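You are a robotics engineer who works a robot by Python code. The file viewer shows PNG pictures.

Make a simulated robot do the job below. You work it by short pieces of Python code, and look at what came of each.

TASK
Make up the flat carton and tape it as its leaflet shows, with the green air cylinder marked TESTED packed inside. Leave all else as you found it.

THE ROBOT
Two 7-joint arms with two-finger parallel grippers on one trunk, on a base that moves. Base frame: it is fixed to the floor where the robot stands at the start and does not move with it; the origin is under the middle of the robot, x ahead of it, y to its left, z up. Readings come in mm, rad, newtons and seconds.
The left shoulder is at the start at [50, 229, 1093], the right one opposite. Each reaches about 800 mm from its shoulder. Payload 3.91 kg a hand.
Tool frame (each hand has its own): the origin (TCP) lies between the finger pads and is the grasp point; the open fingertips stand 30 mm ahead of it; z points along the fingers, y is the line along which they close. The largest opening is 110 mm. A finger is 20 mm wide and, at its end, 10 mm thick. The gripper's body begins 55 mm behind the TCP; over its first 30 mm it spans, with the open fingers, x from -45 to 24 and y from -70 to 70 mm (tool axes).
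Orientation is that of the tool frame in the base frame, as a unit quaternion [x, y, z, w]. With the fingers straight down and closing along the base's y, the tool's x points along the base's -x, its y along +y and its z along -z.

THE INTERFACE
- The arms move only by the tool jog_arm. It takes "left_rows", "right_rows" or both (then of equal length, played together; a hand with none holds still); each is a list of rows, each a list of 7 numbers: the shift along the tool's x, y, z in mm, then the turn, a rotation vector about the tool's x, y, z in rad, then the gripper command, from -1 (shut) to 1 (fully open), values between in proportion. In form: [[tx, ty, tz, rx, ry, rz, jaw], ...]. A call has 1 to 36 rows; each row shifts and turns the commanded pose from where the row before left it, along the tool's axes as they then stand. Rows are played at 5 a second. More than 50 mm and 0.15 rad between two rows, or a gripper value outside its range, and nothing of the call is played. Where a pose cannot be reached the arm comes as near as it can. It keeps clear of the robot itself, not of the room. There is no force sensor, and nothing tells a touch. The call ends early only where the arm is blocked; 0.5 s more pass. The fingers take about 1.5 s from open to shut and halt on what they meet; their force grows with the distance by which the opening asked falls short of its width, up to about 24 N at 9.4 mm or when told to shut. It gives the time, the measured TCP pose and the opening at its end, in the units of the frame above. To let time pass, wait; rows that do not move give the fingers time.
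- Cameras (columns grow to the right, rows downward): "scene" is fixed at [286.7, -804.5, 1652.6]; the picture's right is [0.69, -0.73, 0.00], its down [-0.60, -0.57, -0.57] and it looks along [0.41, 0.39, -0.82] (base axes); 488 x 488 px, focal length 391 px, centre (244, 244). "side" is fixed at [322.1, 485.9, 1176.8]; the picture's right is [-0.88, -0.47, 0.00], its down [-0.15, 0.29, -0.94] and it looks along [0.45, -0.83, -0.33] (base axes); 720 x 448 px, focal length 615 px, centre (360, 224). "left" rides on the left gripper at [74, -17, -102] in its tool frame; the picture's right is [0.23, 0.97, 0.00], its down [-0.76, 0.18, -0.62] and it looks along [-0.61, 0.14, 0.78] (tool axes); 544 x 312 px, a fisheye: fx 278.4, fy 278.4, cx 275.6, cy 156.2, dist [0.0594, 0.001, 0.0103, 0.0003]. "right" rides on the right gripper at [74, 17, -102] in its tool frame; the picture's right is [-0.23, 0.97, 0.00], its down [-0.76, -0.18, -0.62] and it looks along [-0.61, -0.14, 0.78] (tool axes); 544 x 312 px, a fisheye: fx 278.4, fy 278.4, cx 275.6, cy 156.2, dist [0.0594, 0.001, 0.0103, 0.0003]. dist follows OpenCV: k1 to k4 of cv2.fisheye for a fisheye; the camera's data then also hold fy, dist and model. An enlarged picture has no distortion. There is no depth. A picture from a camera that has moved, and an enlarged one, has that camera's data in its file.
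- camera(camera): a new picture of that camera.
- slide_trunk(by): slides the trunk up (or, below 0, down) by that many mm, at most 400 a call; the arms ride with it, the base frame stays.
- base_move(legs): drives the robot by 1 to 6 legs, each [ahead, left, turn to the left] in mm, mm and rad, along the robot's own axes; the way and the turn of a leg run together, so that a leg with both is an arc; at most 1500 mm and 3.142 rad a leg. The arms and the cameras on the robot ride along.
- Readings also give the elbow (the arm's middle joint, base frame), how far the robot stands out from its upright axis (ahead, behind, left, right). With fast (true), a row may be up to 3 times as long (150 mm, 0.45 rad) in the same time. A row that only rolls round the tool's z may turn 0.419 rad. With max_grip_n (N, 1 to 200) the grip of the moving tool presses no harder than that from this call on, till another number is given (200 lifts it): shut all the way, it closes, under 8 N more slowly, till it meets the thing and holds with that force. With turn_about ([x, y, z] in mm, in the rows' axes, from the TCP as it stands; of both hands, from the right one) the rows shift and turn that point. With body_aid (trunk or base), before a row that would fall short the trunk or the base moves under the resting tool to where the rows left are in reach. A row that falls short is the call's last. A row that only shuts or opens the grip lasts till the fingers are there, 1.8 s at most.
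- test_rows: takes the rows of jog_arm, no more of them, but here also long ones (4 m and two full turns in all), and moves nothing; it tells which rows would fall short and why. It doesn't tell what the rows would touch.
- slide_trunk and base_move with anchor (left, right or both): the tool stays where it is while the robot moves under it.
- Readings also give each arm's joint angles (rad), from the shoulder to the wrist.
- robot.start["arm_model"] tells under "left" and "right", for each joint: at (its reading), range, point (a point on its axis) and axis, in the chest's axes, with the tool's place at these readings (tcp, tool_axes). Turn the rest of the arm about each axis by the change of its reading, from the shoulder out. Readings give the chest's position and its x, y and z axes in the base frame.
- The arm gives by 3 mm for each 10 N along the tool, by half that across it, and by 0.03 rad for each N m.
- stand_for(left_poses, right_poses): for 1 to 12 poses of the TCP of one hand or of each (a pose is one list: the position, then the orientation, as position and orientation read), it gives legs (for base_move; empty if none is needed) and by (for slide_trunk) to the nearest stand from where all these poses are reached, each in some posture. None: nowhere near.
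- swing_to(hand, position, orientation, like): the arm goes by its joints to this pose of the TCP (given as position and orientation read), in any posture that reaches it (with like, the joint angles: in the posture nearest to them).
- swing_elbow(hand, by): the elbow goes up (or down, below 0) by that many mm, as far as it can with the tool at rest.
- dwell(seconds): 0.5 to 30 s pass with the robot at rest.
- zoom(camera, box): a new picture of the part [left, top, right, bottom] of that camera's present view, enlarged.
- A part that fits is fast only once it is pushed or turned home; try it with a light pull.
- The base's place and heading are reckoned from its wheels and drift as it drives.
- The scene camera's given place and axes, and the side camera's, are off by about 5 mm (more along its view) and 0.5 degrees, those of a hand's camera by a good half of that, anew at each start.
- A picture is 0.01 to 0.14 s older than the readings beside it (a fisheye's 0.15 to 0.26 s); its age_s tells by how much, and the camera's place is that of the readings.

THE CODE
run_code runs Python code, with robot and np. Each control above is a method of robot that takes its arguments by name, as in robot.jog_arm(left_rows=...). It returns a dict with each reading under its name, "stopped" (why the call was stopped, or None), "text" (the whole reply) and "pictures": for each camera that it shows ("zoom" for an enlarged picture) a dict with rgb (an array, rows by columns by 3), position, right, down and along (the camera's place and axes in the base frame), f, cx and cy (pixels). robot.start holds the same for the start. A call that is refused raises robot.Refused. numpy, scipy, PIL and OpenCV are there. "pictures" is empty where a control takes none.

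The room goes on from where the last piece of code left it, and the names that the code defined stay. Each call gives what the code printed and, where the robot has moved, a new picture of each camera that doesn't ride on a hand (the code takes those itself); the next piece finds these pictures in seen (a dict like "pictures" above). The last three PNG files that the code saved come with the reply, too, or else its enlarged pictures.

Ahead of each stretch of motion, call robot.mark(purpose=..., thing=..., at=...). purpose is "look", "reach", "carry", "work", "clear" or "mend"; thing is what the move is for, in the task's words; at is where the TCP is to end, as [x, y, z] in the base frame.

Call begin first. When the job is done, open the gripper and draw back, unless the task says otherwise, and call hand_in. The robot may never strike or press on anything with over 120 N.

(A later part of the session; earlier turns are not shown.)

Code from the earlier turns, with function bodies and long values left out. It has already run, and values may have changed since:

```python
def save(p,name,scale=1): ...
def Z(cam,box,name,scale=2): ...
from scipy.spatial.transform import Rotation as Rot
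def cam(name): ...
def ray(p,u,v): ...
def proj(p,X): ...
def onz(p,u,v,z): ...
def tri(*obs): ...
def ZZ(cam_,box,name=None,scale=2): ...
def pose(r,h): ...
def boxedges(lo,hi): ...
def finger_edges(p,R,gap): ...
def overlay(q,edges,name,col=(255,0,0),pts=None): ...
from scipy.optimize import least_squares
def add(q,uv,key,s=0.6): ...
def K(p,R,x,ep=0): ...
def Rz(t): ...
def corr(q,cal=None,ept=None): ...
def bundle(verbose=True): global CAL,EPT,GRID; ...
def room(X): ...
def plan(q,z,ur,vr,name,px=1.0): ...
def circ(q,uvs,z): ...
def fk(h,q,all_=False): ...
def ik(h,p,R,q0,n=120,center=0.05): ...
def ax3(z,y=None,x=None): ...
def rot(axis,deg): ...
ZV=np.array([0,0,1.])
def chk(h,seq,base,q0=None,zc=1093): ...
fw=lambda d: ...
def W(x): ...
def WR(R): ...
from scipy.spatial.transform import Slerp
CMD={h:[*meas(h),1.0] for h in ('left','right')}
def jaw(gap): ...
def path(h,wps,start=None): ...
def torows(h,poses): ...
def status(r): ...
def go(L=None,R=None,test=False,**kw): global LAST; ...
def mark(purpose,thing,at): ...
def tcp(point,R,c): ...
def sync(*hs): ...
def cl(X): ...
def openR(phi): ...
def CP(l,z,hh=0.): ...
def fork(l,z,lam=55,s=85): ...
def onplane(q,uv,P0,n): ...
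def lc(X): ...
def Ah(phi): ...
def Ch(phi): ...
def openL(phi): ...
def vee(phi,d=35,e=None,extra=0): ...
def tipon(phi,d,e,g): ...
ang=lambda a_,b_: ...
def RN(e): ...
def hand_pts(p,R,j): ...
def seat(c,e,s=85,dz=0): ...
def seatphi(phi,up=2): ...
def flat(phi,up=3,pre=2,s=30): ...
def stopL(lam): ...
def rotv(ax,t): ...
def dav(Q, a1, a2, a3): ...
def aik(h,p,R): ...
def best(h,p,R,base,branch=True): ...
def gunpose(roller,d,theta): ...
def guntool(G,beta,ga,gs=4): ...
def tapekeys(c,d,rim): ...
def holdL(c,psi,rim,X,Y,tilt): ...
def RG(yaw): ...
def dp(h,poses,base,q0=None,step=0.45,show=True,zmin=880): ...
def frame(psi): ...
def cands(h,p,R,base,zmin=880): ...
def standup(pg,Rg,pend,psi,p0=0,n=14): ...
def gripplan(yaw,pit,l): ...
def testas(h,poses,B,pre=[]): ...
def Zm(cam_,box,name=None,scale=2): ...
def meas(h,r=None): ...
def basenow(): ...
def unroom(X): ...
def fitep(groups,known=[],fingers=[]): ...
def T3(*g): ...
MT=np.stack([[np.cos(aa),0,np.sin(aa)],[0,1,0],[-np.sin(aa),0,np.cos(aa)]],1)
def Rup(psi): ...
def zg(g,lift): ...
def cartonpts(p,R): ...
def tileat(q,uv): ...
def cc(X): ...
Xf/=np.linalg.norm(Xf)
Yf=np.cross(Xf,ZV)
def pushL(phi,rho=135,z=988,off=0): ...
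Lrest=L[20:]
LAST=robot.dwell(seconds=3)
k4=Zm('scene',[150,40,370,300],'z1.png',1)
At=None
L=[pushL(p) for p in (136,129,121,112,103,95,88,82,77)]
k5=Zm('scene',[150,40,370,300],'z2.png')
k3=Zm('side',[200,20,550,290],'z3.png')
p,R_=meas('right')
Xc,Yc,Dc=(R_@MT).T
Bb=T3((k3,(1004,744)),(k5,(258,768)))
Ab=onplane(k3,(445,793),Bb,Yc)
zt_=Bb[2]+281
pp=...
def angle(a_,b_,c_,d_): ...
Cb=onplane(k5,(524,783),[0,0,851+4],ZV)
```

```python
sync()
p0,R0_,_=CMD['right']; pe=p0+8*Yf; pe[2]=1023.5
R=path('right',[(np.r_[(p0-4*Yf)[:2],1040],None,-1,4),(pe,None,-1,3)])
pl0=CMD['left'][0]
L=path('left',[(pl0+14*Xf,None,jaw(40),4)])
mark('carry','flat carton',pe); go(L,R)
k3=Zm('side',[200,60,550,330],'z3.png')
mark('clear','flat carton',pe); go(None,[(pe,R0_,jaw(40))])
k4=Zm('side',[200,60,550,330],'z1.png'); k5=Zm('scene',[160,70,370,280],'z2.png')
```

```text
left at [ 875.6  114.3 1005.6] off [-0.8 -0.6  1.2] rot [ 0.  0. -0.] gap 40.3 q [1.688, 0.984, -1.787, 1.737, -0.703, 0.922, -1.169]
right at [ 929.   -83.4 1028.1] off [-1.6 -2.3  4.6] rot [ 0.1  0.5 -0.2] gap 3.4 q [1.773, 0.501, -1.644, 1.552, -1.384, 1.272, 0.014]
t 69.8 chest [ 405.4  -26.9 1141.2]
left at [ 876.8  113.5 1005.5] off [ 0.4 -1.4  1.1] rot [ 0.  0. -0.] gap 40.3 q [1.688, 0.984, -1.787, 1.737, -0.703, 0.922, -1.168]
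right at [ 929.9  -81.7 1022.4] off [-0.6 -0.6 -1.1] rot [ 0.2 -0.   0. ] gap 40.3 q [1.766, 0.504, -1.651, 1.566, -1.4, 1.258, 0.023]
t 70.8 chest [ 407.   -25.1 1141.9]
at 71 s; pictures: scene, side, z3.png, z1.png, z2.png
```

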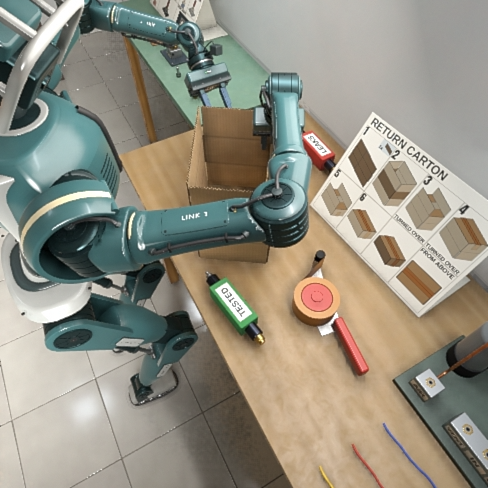

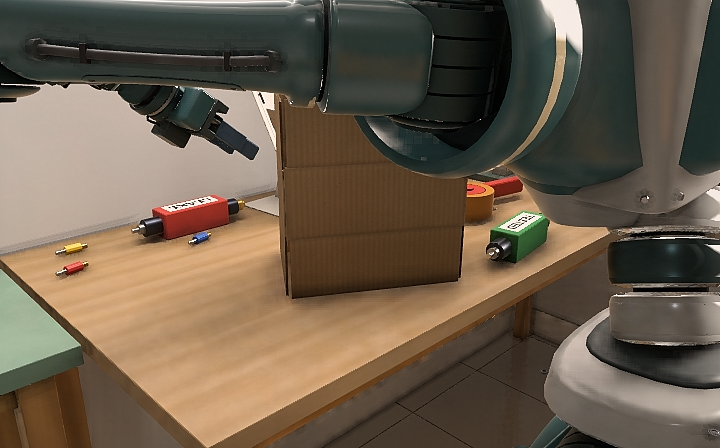

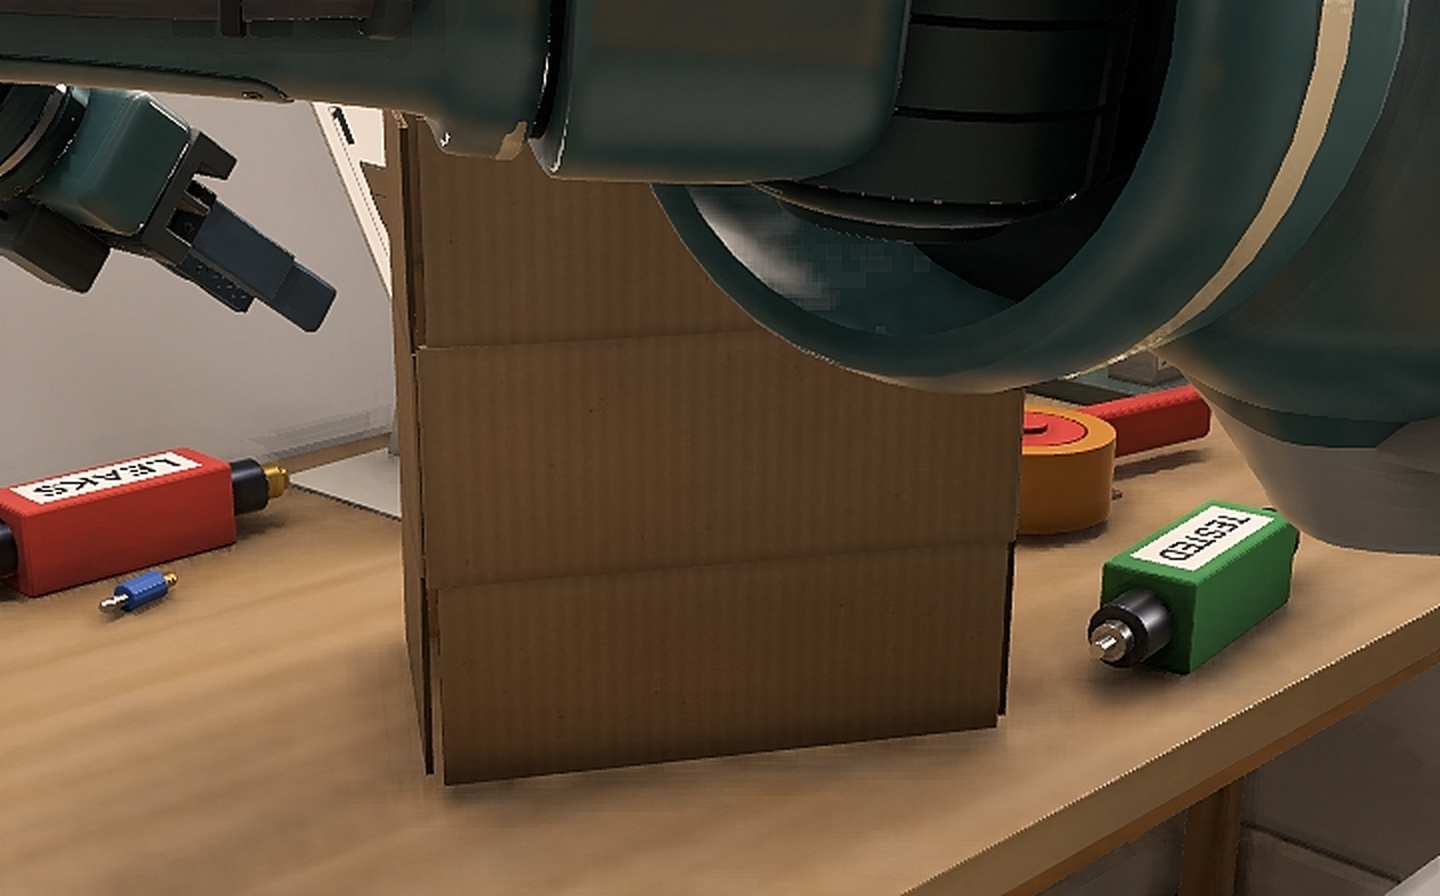

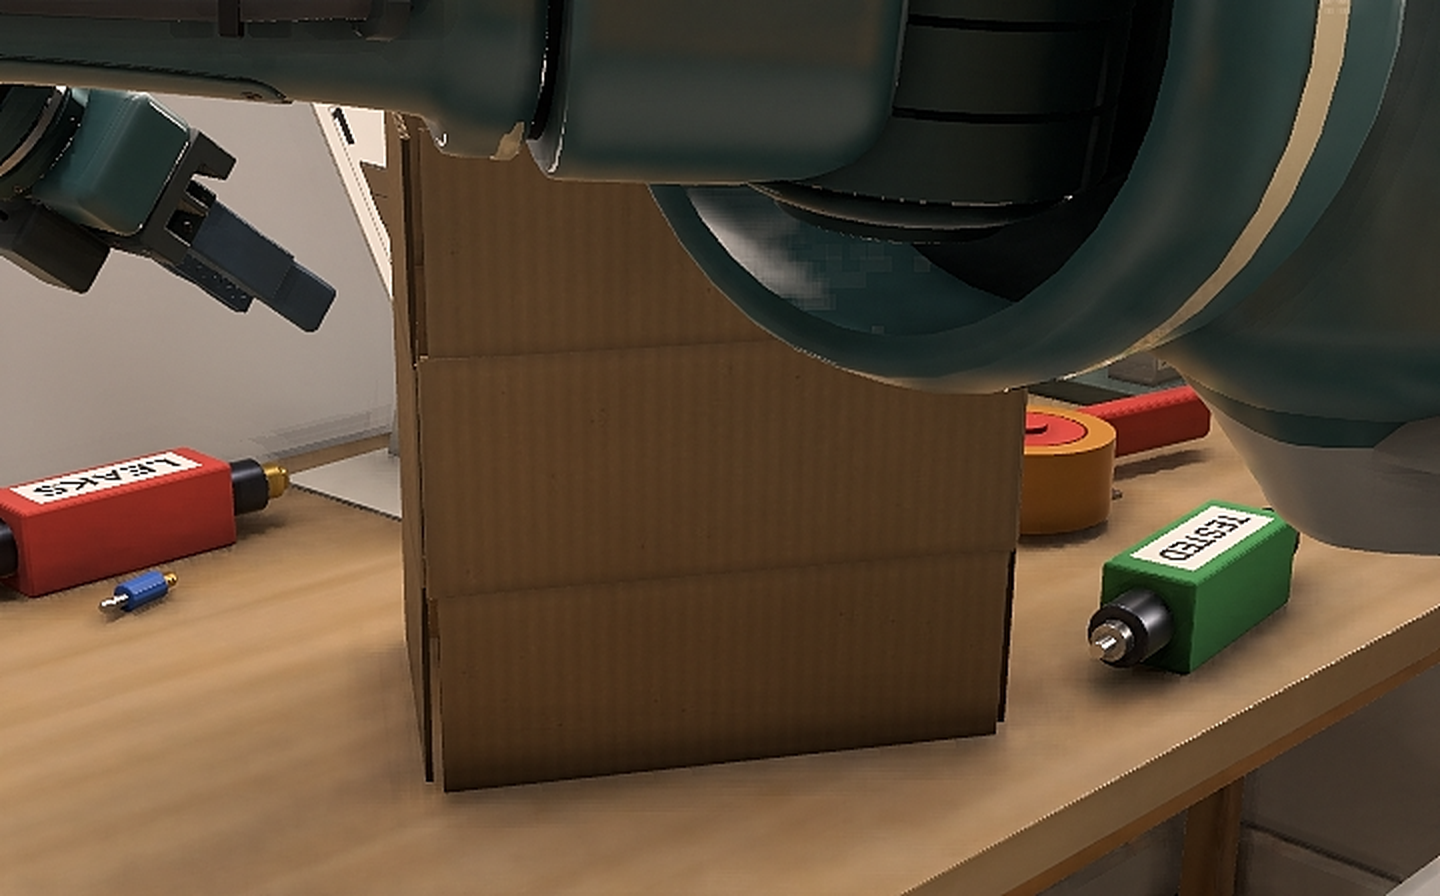

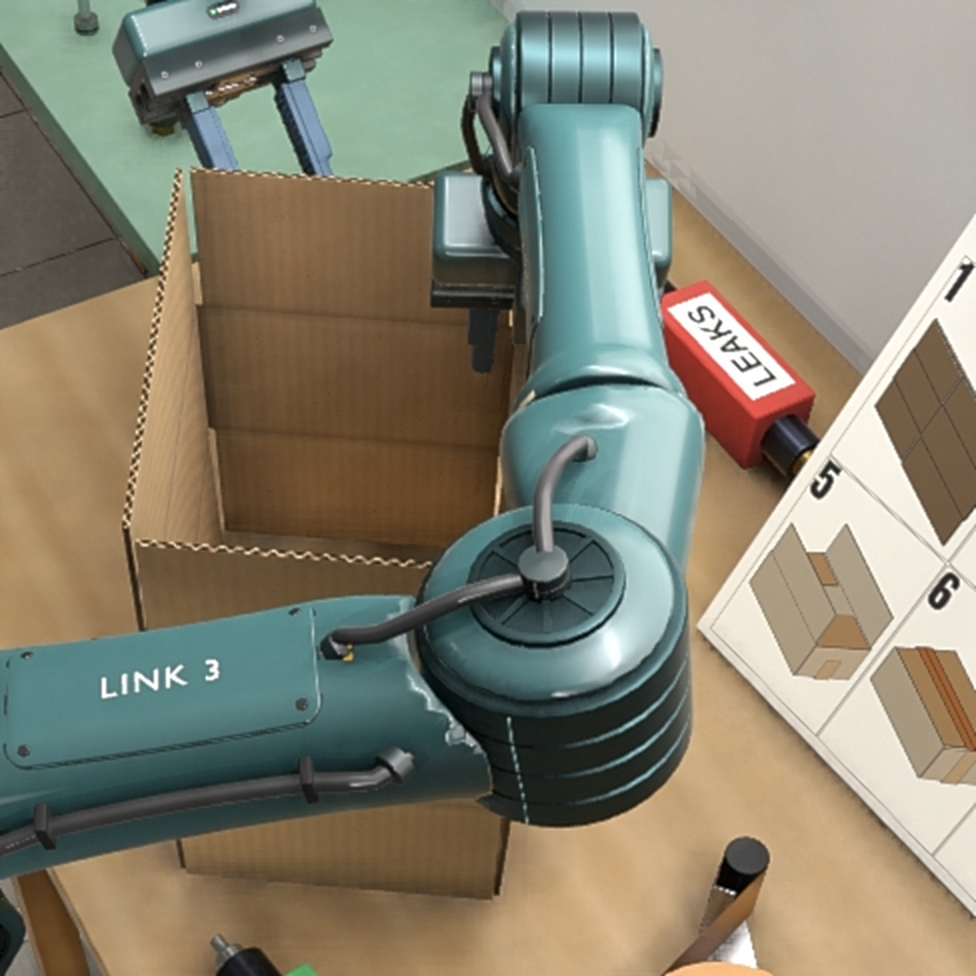

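```python
CT=dict(x=815.,y=-90.,psi=-30.,phi=87.,z0=778.5)
def cframe(c=None):
    c=c or CT; X,Y=frame(c['psi']); return np.array([c['x'],c['y'],0.]),X,Y
def cpt(x,y,h,c=None):
    """carton point: x along (left +), y across (far +), h above z0; shear included"""
    c=c or CT; O,X,Y=cframe(c); ph=np.radians(c['phi']); return O+x*X+y*(np.sin(ph)*Y-np.cos(ph)*X)+(c['z0']+h)*ZV
def fitc(obs,keys=('x','y','psi','phi','z0'),pri={}):
    def res(v):
        c=dict(CT); c.update(zip(keys,v)); r=[]
        for q,uv,m in obs: qq=corr(q); X=unroom(cpt(*m,c)); r+=list((proj(qq,X)[0]-uv)*np.linalg.norm(X-qq['position'])/qq['f'])
        return np.r_[r,[(c[k]-m)/s for k,(m,s) in pri.items()]]
    s=least_squares(res,[CT[k] for k in keys]); CT.update(zip(keys,map(float,s.x))); print({k:round(v,1) for k,v in CT.items()},'res',s.fun)
fitc([(k5,(179,170),(126,-90.7,281)),(k5,(125,526),(-126,-90.7,281)),(k5,(191,169),(131.7,-85,276.5)),(k5,(135,541),(-131.7,-85,276.5)),(k5,(430,183),(131.7,53,276.5)),
      (k4,(444,791),(126,-92.2,0)),(k4,(996,733),(-126,-92.2,0)),(k4,(422,359),(129,-92.2,191.5)),(k5,(492,898),(-133,85,4.5)),(k5,(186,871),(-133,-85,4.5))][:4]+[(k4,(444,791),(126,-92.2,0)),(k4,(996,733),(-126,-92.2,0)),(k4,(422,359),(129,-92.2,191.5)),(k5,(492,898),(-133,85,4.5)),(k5,(186,871),(-133,-85,4.5))])
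def cedges(top=(0,0,0,0),bottom=True,c=None,h0=0):
    E=[]; o_=2.25
    def quad(P_): 
        for i in range(4): E.append((unroom(cpt(*P_[i],c)),unroom(cpt(*P_[(i+1)%4],c))))
    for s,th in zip((1,-1),top[:2]):
        x=s*(129.5+o_); t=np.radians(th); quad([(x,-88.5,93+h0),(x,88.5,93+h0),(x,88.5,188+h0),(x,-88.5,188+h0)])
        quad([(x,-85,188+h0),(x,85,188+h0),(x-s*88.5*np.sin(t),85,188+h0+88.5*np.cos(t)),(x-s*88.5*np.sin(t),-85,188+h0+88.5*np.cos(t))])
        if bottom: quad([(x,-85,93),(x,85,93),(x,85,4.5),(x,-85,4.5)])
    for s,th in zip((1,-1),top[2:]):
        y=s*(88.5+o_); t=np.radians(th); quad([(-129.5,y,89.5+h0),(129.5,y,89.5+h0),(129.5,y,191.5+h0),(-129.5,y,191.5+h0)])
        quad([(-126,y,191.5+h0),(126,y,191.5+h0),(126,y-s*89.5*np.sin(t),191.5+h0+89.5*np.cos(t)),(-126,y-s*89.5*np.sin(t),191.5+h0+89.5*np.cos(t))])
        if bottom: quad([(-126,y,89.5),(126,y,89.5),(126,y,0),(-126,y,0)])
    return E
overlay(corr(k5),cedges(),'z1.png')
```

```text
{'x': 812.1, 'y': -85.1, 'psi': -30.5, 'phi': 86.2, 'z0': 780.9} res [-0.1 -1.  -0.1 -0.5  0.2  0.2  1.   0.6  1.   0.4 -0.2 -0.1 -0.5 -0.3 -2.4 -0.2  1.4  0.6]
at 71 s; pictures: z1.png
```

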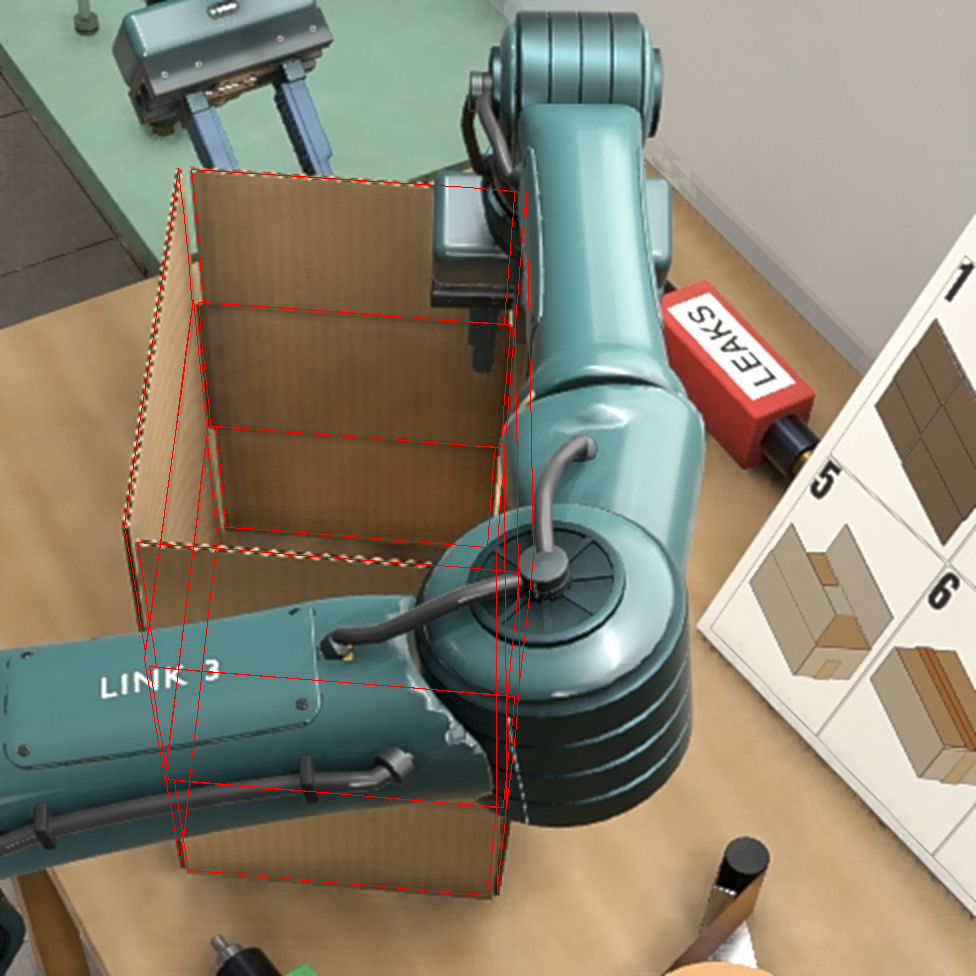

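```python
sync()
RIM=188.
def shortpose(s,th,r=62,off=0,lam=30,gap=40,rim=None):
    """s=+1 left flap (left hand), -1 right flap"""
    O,X,Y=cframe(); out=s*X; t=np.radians(th); l_=np.radians(lam)
    z=-out*np.sin(l_)-ZV*np.cos(l_); R=ax3(z,x=-out)
    along=-out*np.sin(t)+ZV*np.cos(t); n=out*np.cos(t)+ZV*np.sin(t)
    P_=cpt(s*131.75,0,rim or RIM)+r*along+(1.5+off+10*abs(R[:,0]@n))*n
    return P_-30*R[:,2],R,jaw(gap)
pR0=CMD['right'][0]; preR=shortpose(-1,0,off=14); preL=shortpose(1,0,off=14)
R=path('right',[(pR0+[-3,-12,72],None,None,3),(preR[0]+np.array([8,10,52]),preR[1],None,7),(preR[0],preR[1],None,3)])
L=path('left',[(preL[0]+25*cframe()[1],preL[1],None,10),(preL[0],preL[1],None,3)])
ths=[0,6,15,26,38,50,62,74,85,95,102,106]
R+=[shortpose(-1,t) for t in ths]; L+=[shortpose(1,t) for t in ths]
def tipc(x): O,X,Y=cframe(); d=x[0]+30*x[1][:,2]-O; return np.array([d@X,d@Y,d[2]-CT['z0']])
for x,y in list(zip(L,R))[::2]: print(tipc(x),tipc(y),np.linalg.norm(hand_pts(*x)[:,None]-hand_pts(*y)[None],axis=2).min().round())
go(L,R,test=True);
```

```text
[187.6 -26.7 214.1] [ 70.7 100.1 244.4] 128.0
[191.9 -16.6 228.1] [ 60.6 103.1 285.1] 127.0
[191.9  -9.5 239.1] [ 17.2  85.1 293. ] 148.0
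[188.8  -4.7 246.5] [-61.1  44.  298.3] 207.0
[183.8  -1.3 250. ] [-128.2    8.4  301.3] 262.0
[174.9   1.3 250. ] [-149.5    0.8  293.7] 273.0
[155.9  -0.  250. ] [-155.9    0.   250. ] 257.0
[134.8   0.  250.7] [-134.8   -0.   250.7] 215.0
[110.9  -0.  246.8] [-110.9    0.   246.8] 167.0
[ 86.3  -0.  230.3] [-86.3   0.  230.3] 118.0
[ 73.2  -0.  208.9] [-73.2   0.  208.9] 92.0
[ 69.4  -0.  189.8] [-69.4   0.  189.8] 84.0
[ 69.8   0.  179.3] [-69.8  -0.  179.3] 85.0
left_rows 25 max step 15.0 0.066
right_rows 25 max step 46.8 0.028
every row is in reach
at 71 s; pictures: scene, side
```

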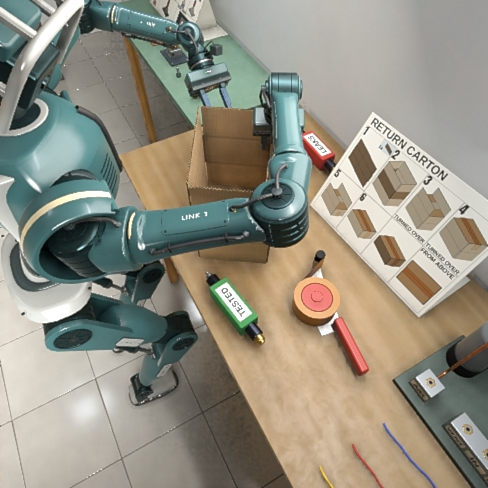

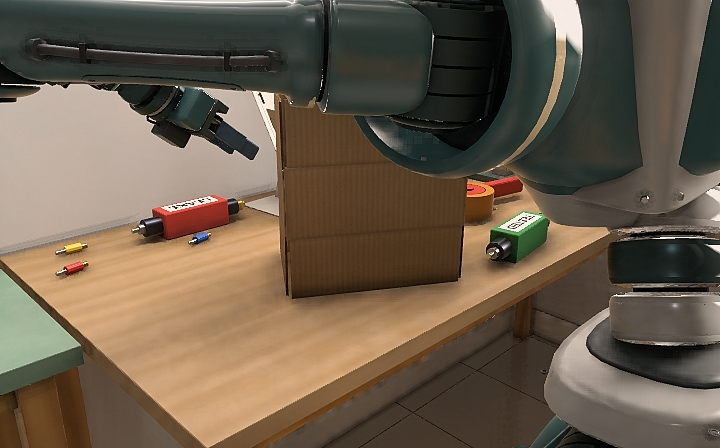

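```python
for i,(l,r) in enumerate(zip(L,R)):
    print(i, np.round(tipc(l)), np.round(l[1][:,2],2), round(l[2],2), '|', np.round(tipc(r)), np.round(r[1][:,2],2), round(r[2],2))
print(CT)
q1=Zm('scene',[100,60,400,360],'a.png',scale=2); overlay(corr(q1),cedges(),'a.png')
q2=Zm('side',[0,0,720,448],'b.png',scale=1); overlay(corr(q2),cedges(),'b.png')
```

```text
0 [188. -27. 214.] [-0.  -0.8 -0.6] -0.27 | [ 71. 100. 244.] [ 0.2  0.3 -0.9] -0.27
1 [190. -21. 221.] [-0.1 -0.7 -0.7] -0.27 | [ 66. 101. 271.] [ 0.2  0.3 -0.9] -0.27
2 [192. -17. 228.] [-0.1 -0.7 -0.7] -0.27 | [ 61. 103. 285.] [ 0.2  0.3 -0.9] -0.27
3 [192. -13. 234.] [-0.1 -0.7 -0.7] -0.27 | [ 46.  99. 289.] [ 0.2  0.3 -0.9] -0.27
4 [192. -10. 239.] [-0.1 -0.6 -0.8] -0.27 | [ 17.  85. 293.] [ 0.2  0.3 -0.9] -0.27
5 [191.  -7. 243.] [-0.2 -0.6 -0.8] -0.27 | [-20.  66. 296.] [ 0.2  0.3 -0.9] -0.27
6 [189.  -5. 247.] [-0.2 -0.6 -0.8] -0.27 | [-61.  44. 298.] [ 0.2  0.4 -0.9] -0.27
7 [186.  -3. 249.] [-0.2 -0.5 -0.8] -0.27 | [-99.  24. 300.] [ 0.2  0.4 -0.9] -0.27
8 [184.  -1. 250.] [-0.2 -0.5 -0.8] -0.27 | [-128.    8.  301.] [ 0.2  0.4 -0.9] -0.27
9 [181.  -0. 250.] [-0.2 -0.4 -0.9] -0.27 | [-143.    2.  302.] [ 0.2  0.4 -0.9] -0.27
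10 [175.   1. 250.] [-0.2 -0.4 -0.9] -0.27 | [-149.    1.  294.] [ 0.2  0.4 -0.9] -0.27
11 [166.   1. 250.] [-0.2 -0.4 -0.9] -0.27 | [-154.    0.  274.] [ 0.2  0.4 -0.9] -0.27
12 [156.  -0. 250.] [-0.2 -0.4 -0.9] -0.27 | [-156.    0.  250.] [ 0.2  0.4 -0.9] -0.27
13 [142.  -0. 250.] [-0.2 -0.4 -0.9] -0.27 | [-142.    0.  250.] [ 0.2  0.4 -0.9] -0.27
14 [135.   0. 251.] [-0.2 -0.4 -0.9] -0.27 | [-135.   -0.  251.] [ 0.2  0.4 -0.9] -0.27
15 [124.  -0. 250.] [-0.2 -0.4 -0.9] -0.27 | [-124.    0.  250.] [ 0.2  0.4 -0.9] -0.27
16 [111.  -0. 247.] [-0.2 -0.4 -0.9] -0.27 | [-111.    0.  247.] [ 0.2  0.4 -0.9] -0.27
17 [ 98.   0. 240.] [-0.2 -0.4 -0.9] -0.27 | [-98.  -0. 240.] [ 0.2  0.4 -0.9] -0.27
18 [ 86.  -0. 230.] [-0.2 -0.4 -0.9] -0.27 | [-86.   0. 230.] [ 0.2  0.4 -0.9] -0.27
19 [ 78.  -0. 219.] [-0.2 -0.4 -0.9] -0.27 | [-78.   0. 219.] [ 0.2  0.4 -0.9] -0.27
20 [ 73.  -0. 209.] [-0.2 -0.4 -0.9] -0.27 | [-73.   0. 209.] [ 0.2  0.4 -0.9] -0.27
21 [ 70.   0. 199.] [-0.2 -0.4 -0.9] -0.27 | [-70.  -0. 199.] [ 0.2  0.4 -0.9] -0.27
22 [ 69.  -0. 190.] [-0.2 -0.4 -0.9] -0.27 | [-69.   0. 190.] [ 0.2  0.4 -0.9] -0.27
23 [ 69.  -0. 183.] [-0.2 -0.4 -0.9] -0.27 | [-69.   0. 183.] [ 0.2  0.4 -0.9] -0.27
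24 [ 70.   0. 179.] [-0.2 -0.4 -0.9] -0.27 | [-70.  -0. 179.] [ 0.2  0.4 -0.9] -0.27
{'x': 812.145933495276, 'y': -85.07577192792543, 'psi': -30.508093726573073, 'phi': 86.2397304637803, 'z0': 780.8951960222055}
at 71 s; pictures: a.png, b.png
```

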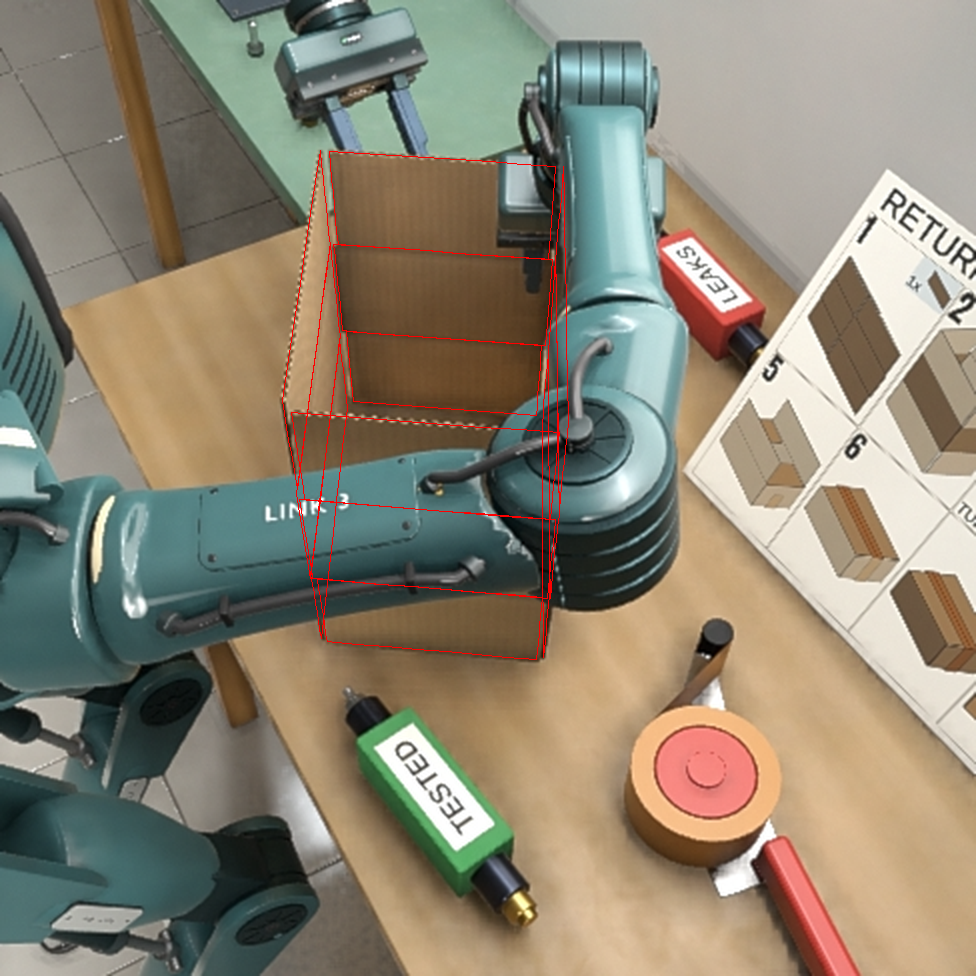

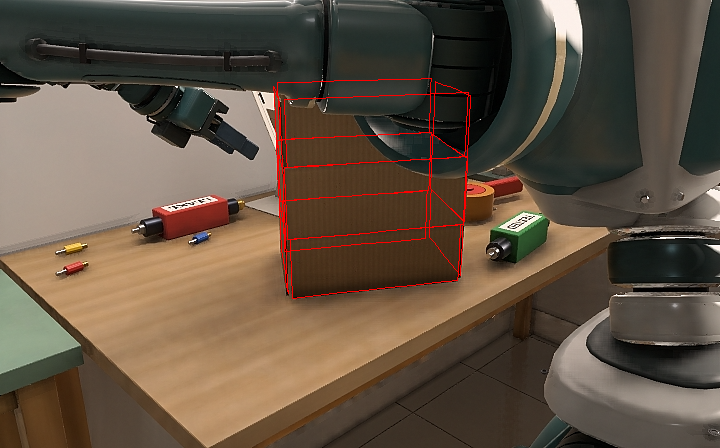

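```python
mark('reach','carton short flaps',L[12][0])
r=go(L[:13],R[:13])
mark('work','carton short flaps',L[-1][0])
r=go(L[13:],R[13:])
qa=Zm('scene',[100,60,400,360],'a.png',scale=2); overlay(corr(qa),cedges(top=(106,106,0,0)),'a.png')
qb=Zm('side',[180,0,560,330],'b.png',scale=2); overlay(corr(qb),cedges(top=(106,106,0,0)),'b.png')
qc=Zm('right',[0,0,544,312],'c.png',scale=1.5)
```

```text
left at [ 899.7   61.8 1055.9] off [ 0.7 -0.3 -1. ] rot [0.3 0.1 0.2] gap 40.3 q [1.871, 0.532, -1.789, 1.354, -0.799, 1.445, -1.347]
right at [ 724.1 -232.7 1057.2] off [-1.3 -0.3  0.3] rot [ 0.1  0.4 -0. ] gap 40.3 q [1.841, 1.44, -1.47, 2.466, -1.265, 1.248, 0.03]
t 74.0 chest [ 406.5  -26.1 1139.7]
left at [855.4 -12.2 988.1] off [ 0.2 -0.2  2. ] rot [ 0.2 -0.   0.1] gap 40.2 q [1.805, 0.438, -1.855, 1.543, -0.86, 1.168, -1.196]
right at [ 767.5 -158.9  989.4] off [-1.6 -0.8  3.3] rot [ 0.   0.1 -0.1] gap 40.3 q [1.728, 1.098, -1.686, 2.389, -1.649, 1.03, 0.298]
t 76.8 chest [ 406.1  -25.6 1140.4]
at 77 s; pictures: scene, side, a.png, b.png, c.png
```

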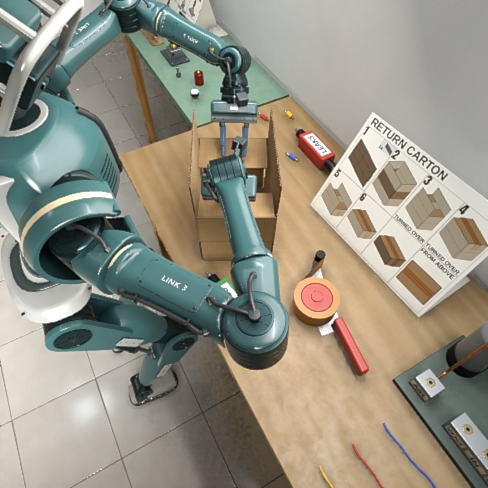

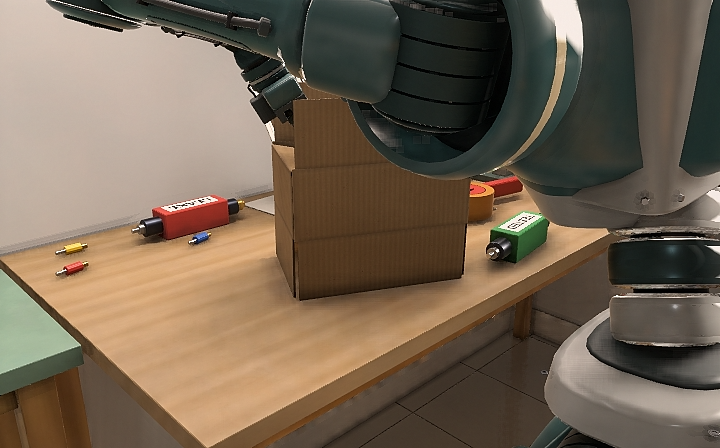

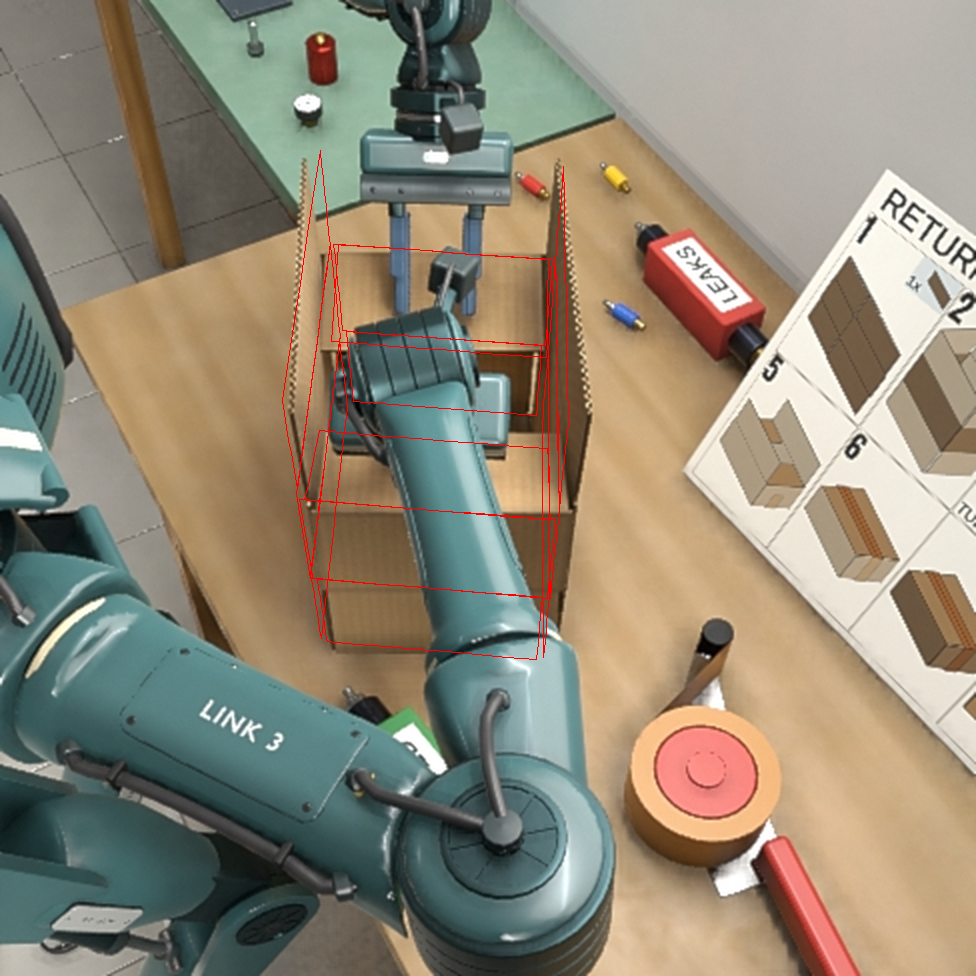

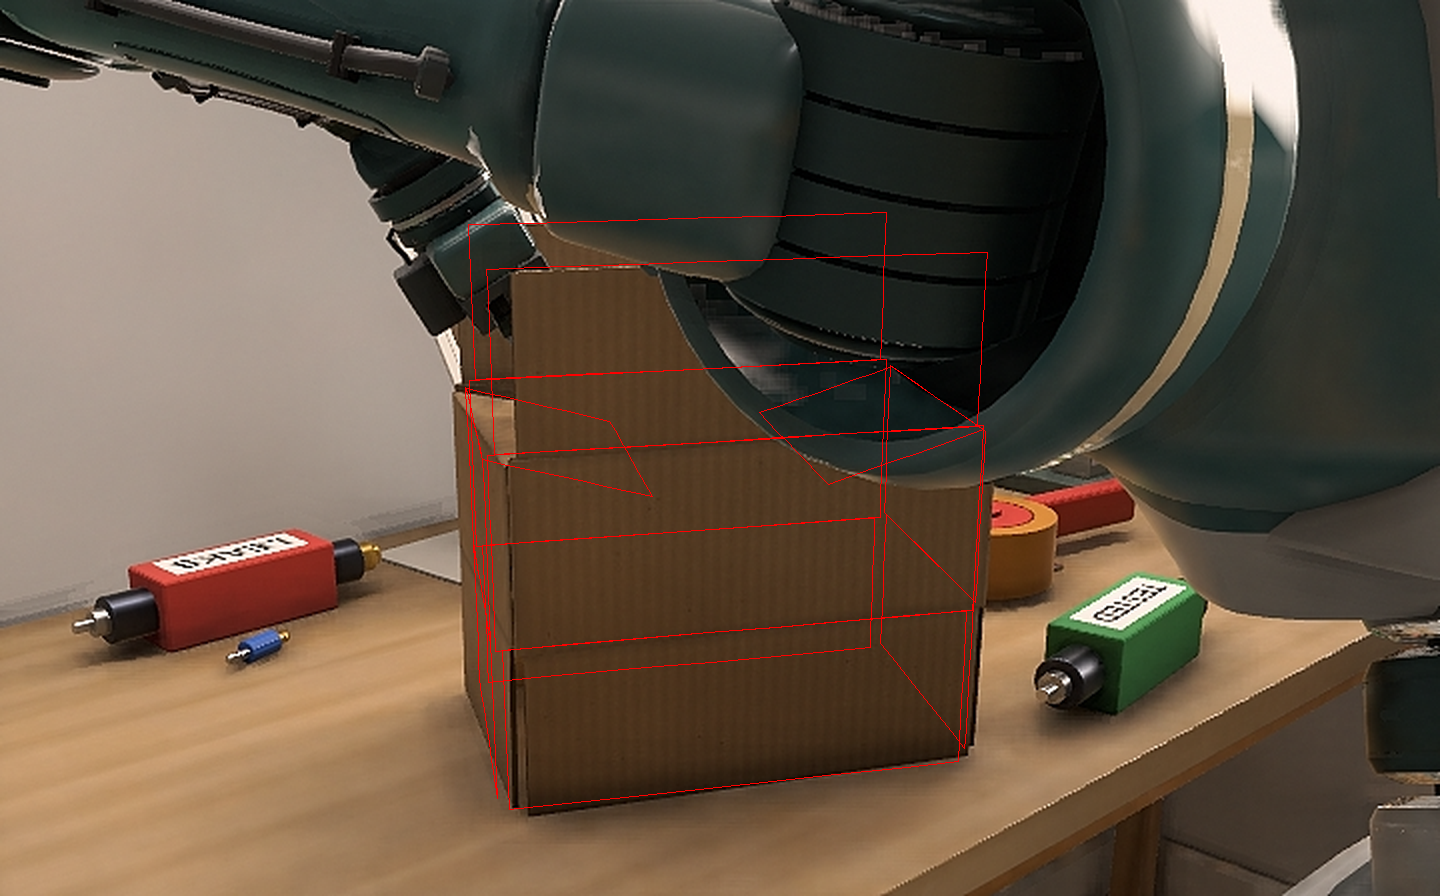

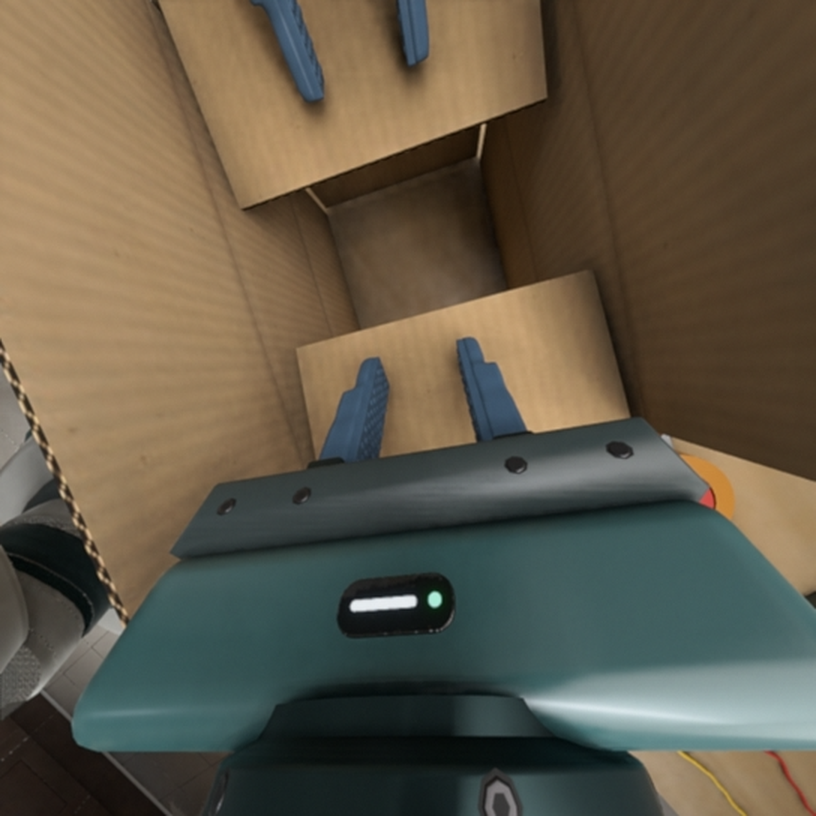

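```python
obs=[(qb,(513,462),(129.5,-92,191.5)),(qb,(512,682),(129.5,-92,89.5)),(qb,(456,393),(133,88.5,188)),
(qa,(308,510),(-133,-88.5,188)),(qa,(573,511),(-133,88.5,188)),(qa,(323,255),(131.75,-86,189)),(qa,(549,256),(131.75,86,189)),
(qa,(304,158),(126,-90.75,281)),(qa,(559,160),(126,90.75,281)),(qa,(291,412),(-126,-90.75,281)),(qa,(591,412),(-126,90.75,281))]
CT_old=dict(CT)
fitc(obs)
overlay(corr(qa),cedges(top=(106,106,0,0)),'a.png');overlay(corr(qb),cedges(top=(106,106,0,0)),'b.png')
overlay(corr(qc),cedges(top=(106,106,0,0)),'c.png')
for h in ('left','right'):
    p,R_=meas(h); print(h,tipc((p,R_)))
```

```text
{'x': 813.3, 'y': -85.4, 'psi': -26.7, 'phi': 87.7, 'z0': 778.0} res [ -2.8   1.2   1.5 -10.7  -2.7   1.4   3.6   1.7  -2.2   2.3   3.1  -2.   -7.4  -1.3   4.5   1.9  -4.1   2.    3.4   0.4  -4.9   1.8]
left [ 69.4   3.6 184. ]
right [-71.3  -6.9 185.4]
at 77 s; pictures: a.png, b.png, c.png
```

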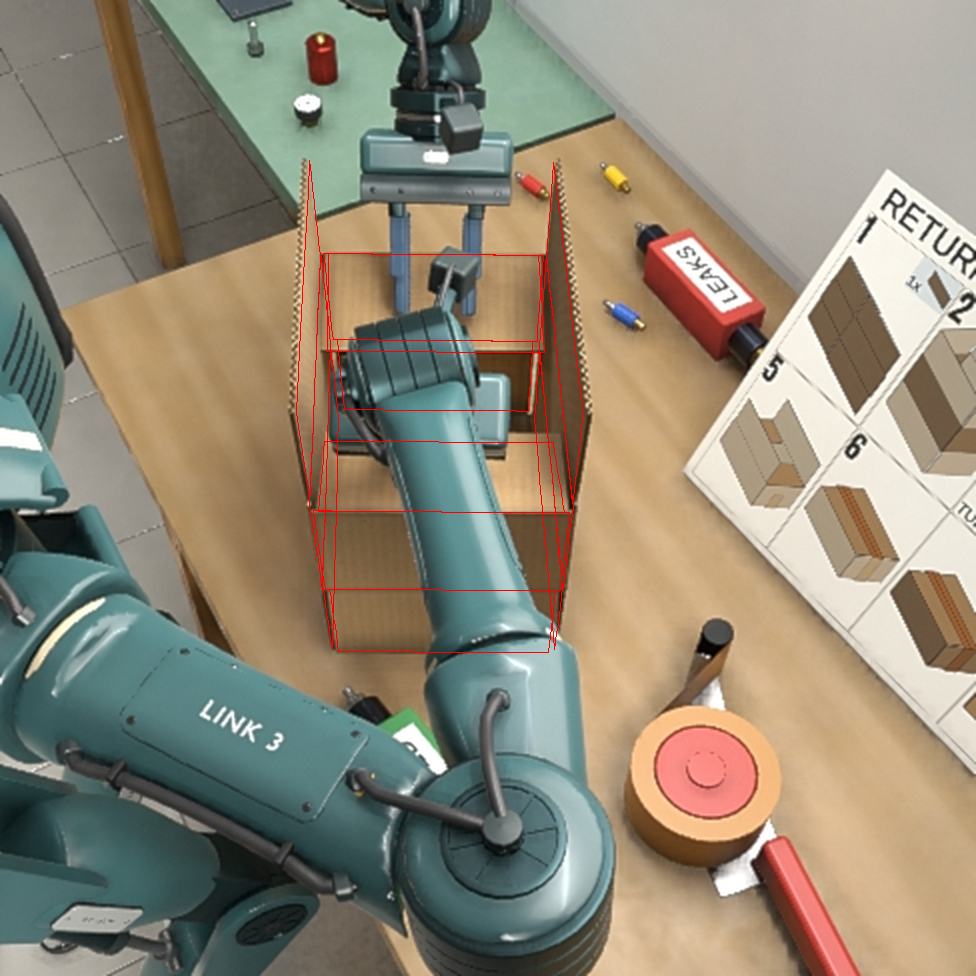

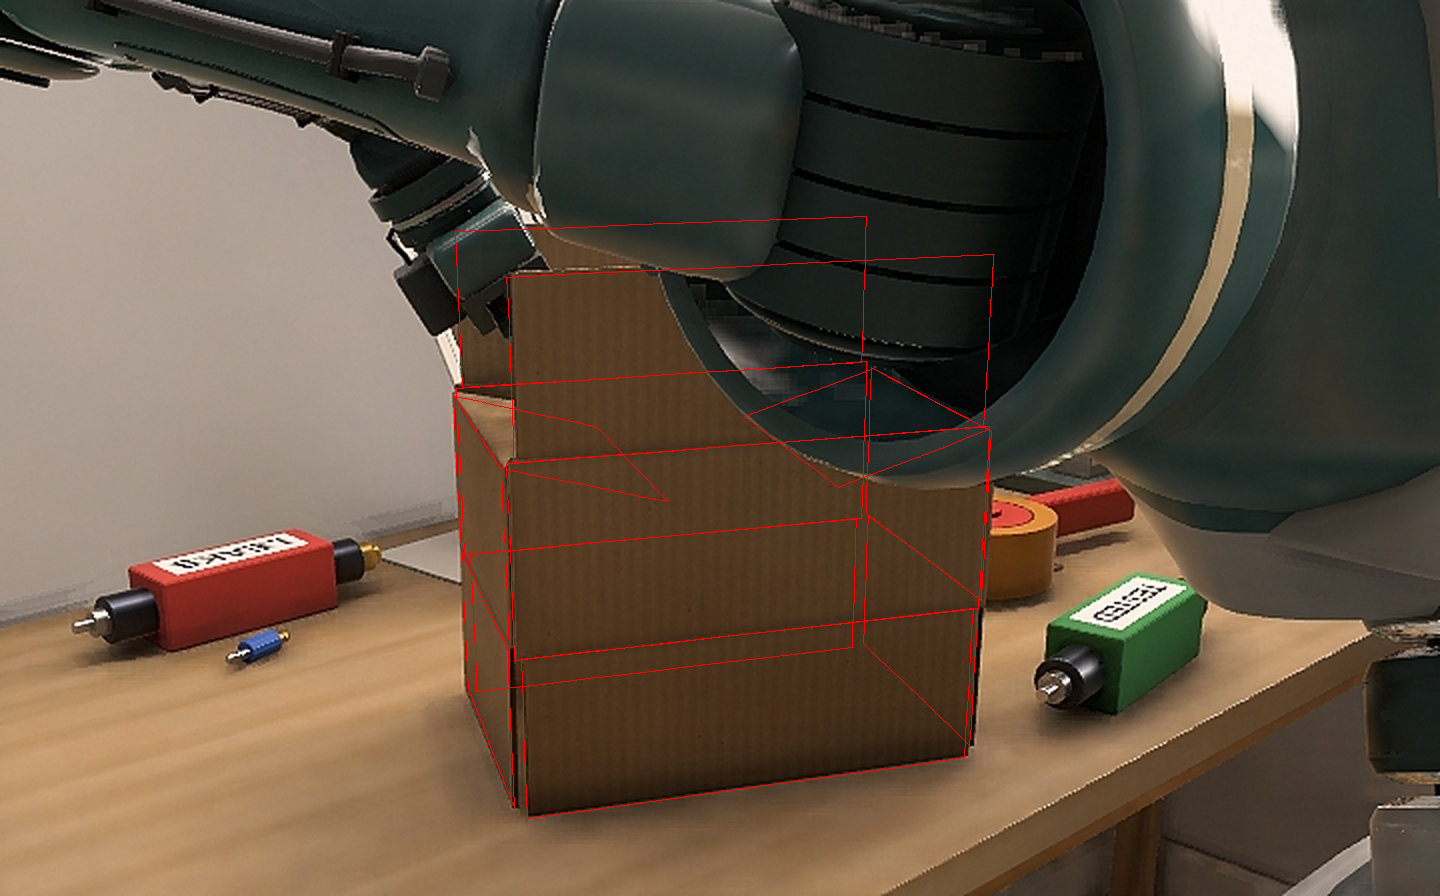

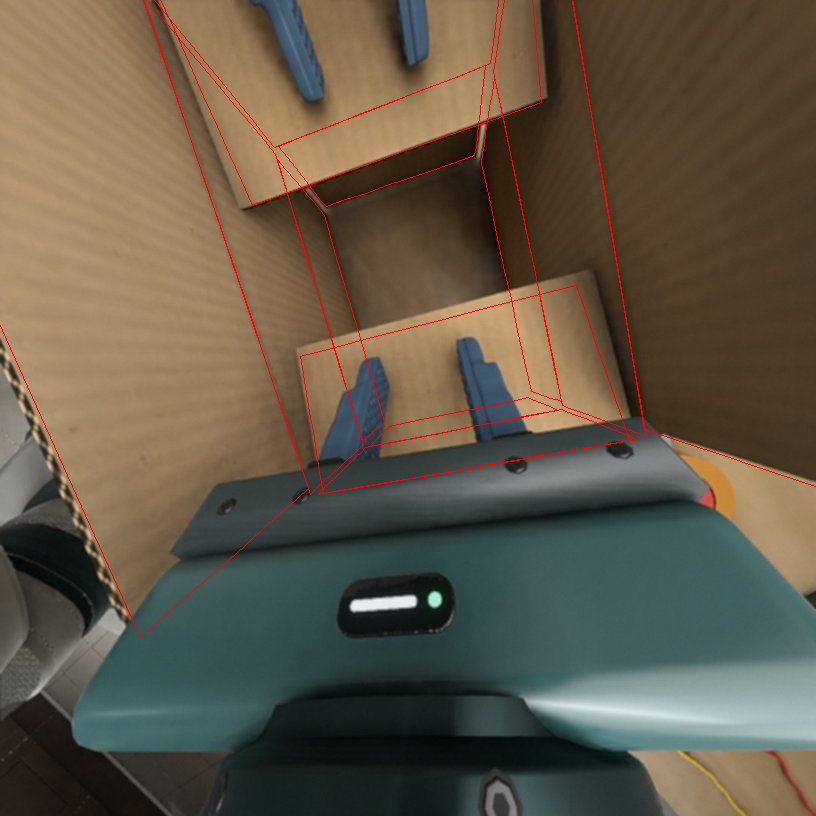

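```python
CT['z0']=779.0
Ls=[shortpose(1,t) for t in (100,92,82,71,60,52,48)]
Rs=[shortpose(-1,t) for t in (100,92,82,71,60,52,48)]
# blend from the present commanded pose into the refitted frame
def blend(h,P_,n=3):
    out=[]
    p0,R0,j0=CMD[h]
    for i,(p,R_,j) in enumerate(P_):
        w=min(1,(i+1)/n)
        Rm=Slerp([0,1],Rot.from_matrix([R0,R_]))([w]).as_matrix()[0]
        out.append((p,Rm,j))
    return out
Ls=blend('left',Ls,5); Rs=blend('right',Rs,5)
print([np.round(tipc(x)) for x in (CMD['left'],CMD['right'],Ls[0],Rs[0],Ls[-1],Rs[-1])])
mark('work','carton short flaps',Ls[-1][0])
r=go(Ls,Rs)
qa=Zm('scene',[100,60,400,360],'a.png',scale=2); overlay(corr(qa),cedges(top=(70,70,0,0)),'a.png')
qb=Zm('left',[0,0,544,312],'b.png',scale=1.5); overlay(corr(qb),cedges(top=(70,70,0,0)),'b.png')
qc=Zm('right',[0,0,544,312],'c.png',scale=1.5); overlay(corr(qc),cedges(top=(70,70,0,0)),'c.png')
```

```text
[array([ 69.,   3., 181.]), array([-70.,  -6., 181.]), array([ 69.,  -1., 185.]), array([-69.,   1., 185.]), array([ 88.,  -0., 232.]), array([-88.,   0., 232.])]
left at [ 859.3    6.9 1036.8] off [-0.4  0.2 -0.3] rot [ 0.2 -0.1  0.2] gap 40.3 q [1.883, 0.501, -1.817, 1.557, -0.829, 1.236, -1.129]
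right at [ 767.2 -177.5 1038. ] off [0.2 0.  0.9] rot [ 0.1  0.  -0. ] gap 40.3 q [1.81, 1.166, -1.58, 2.351, -1.407, 1.133, 0.106]
t 78.5 chest [ 406.5  -25.6 1140.4]
at 79 s; pictures: scene, side, a.png, b.png, c.png
```

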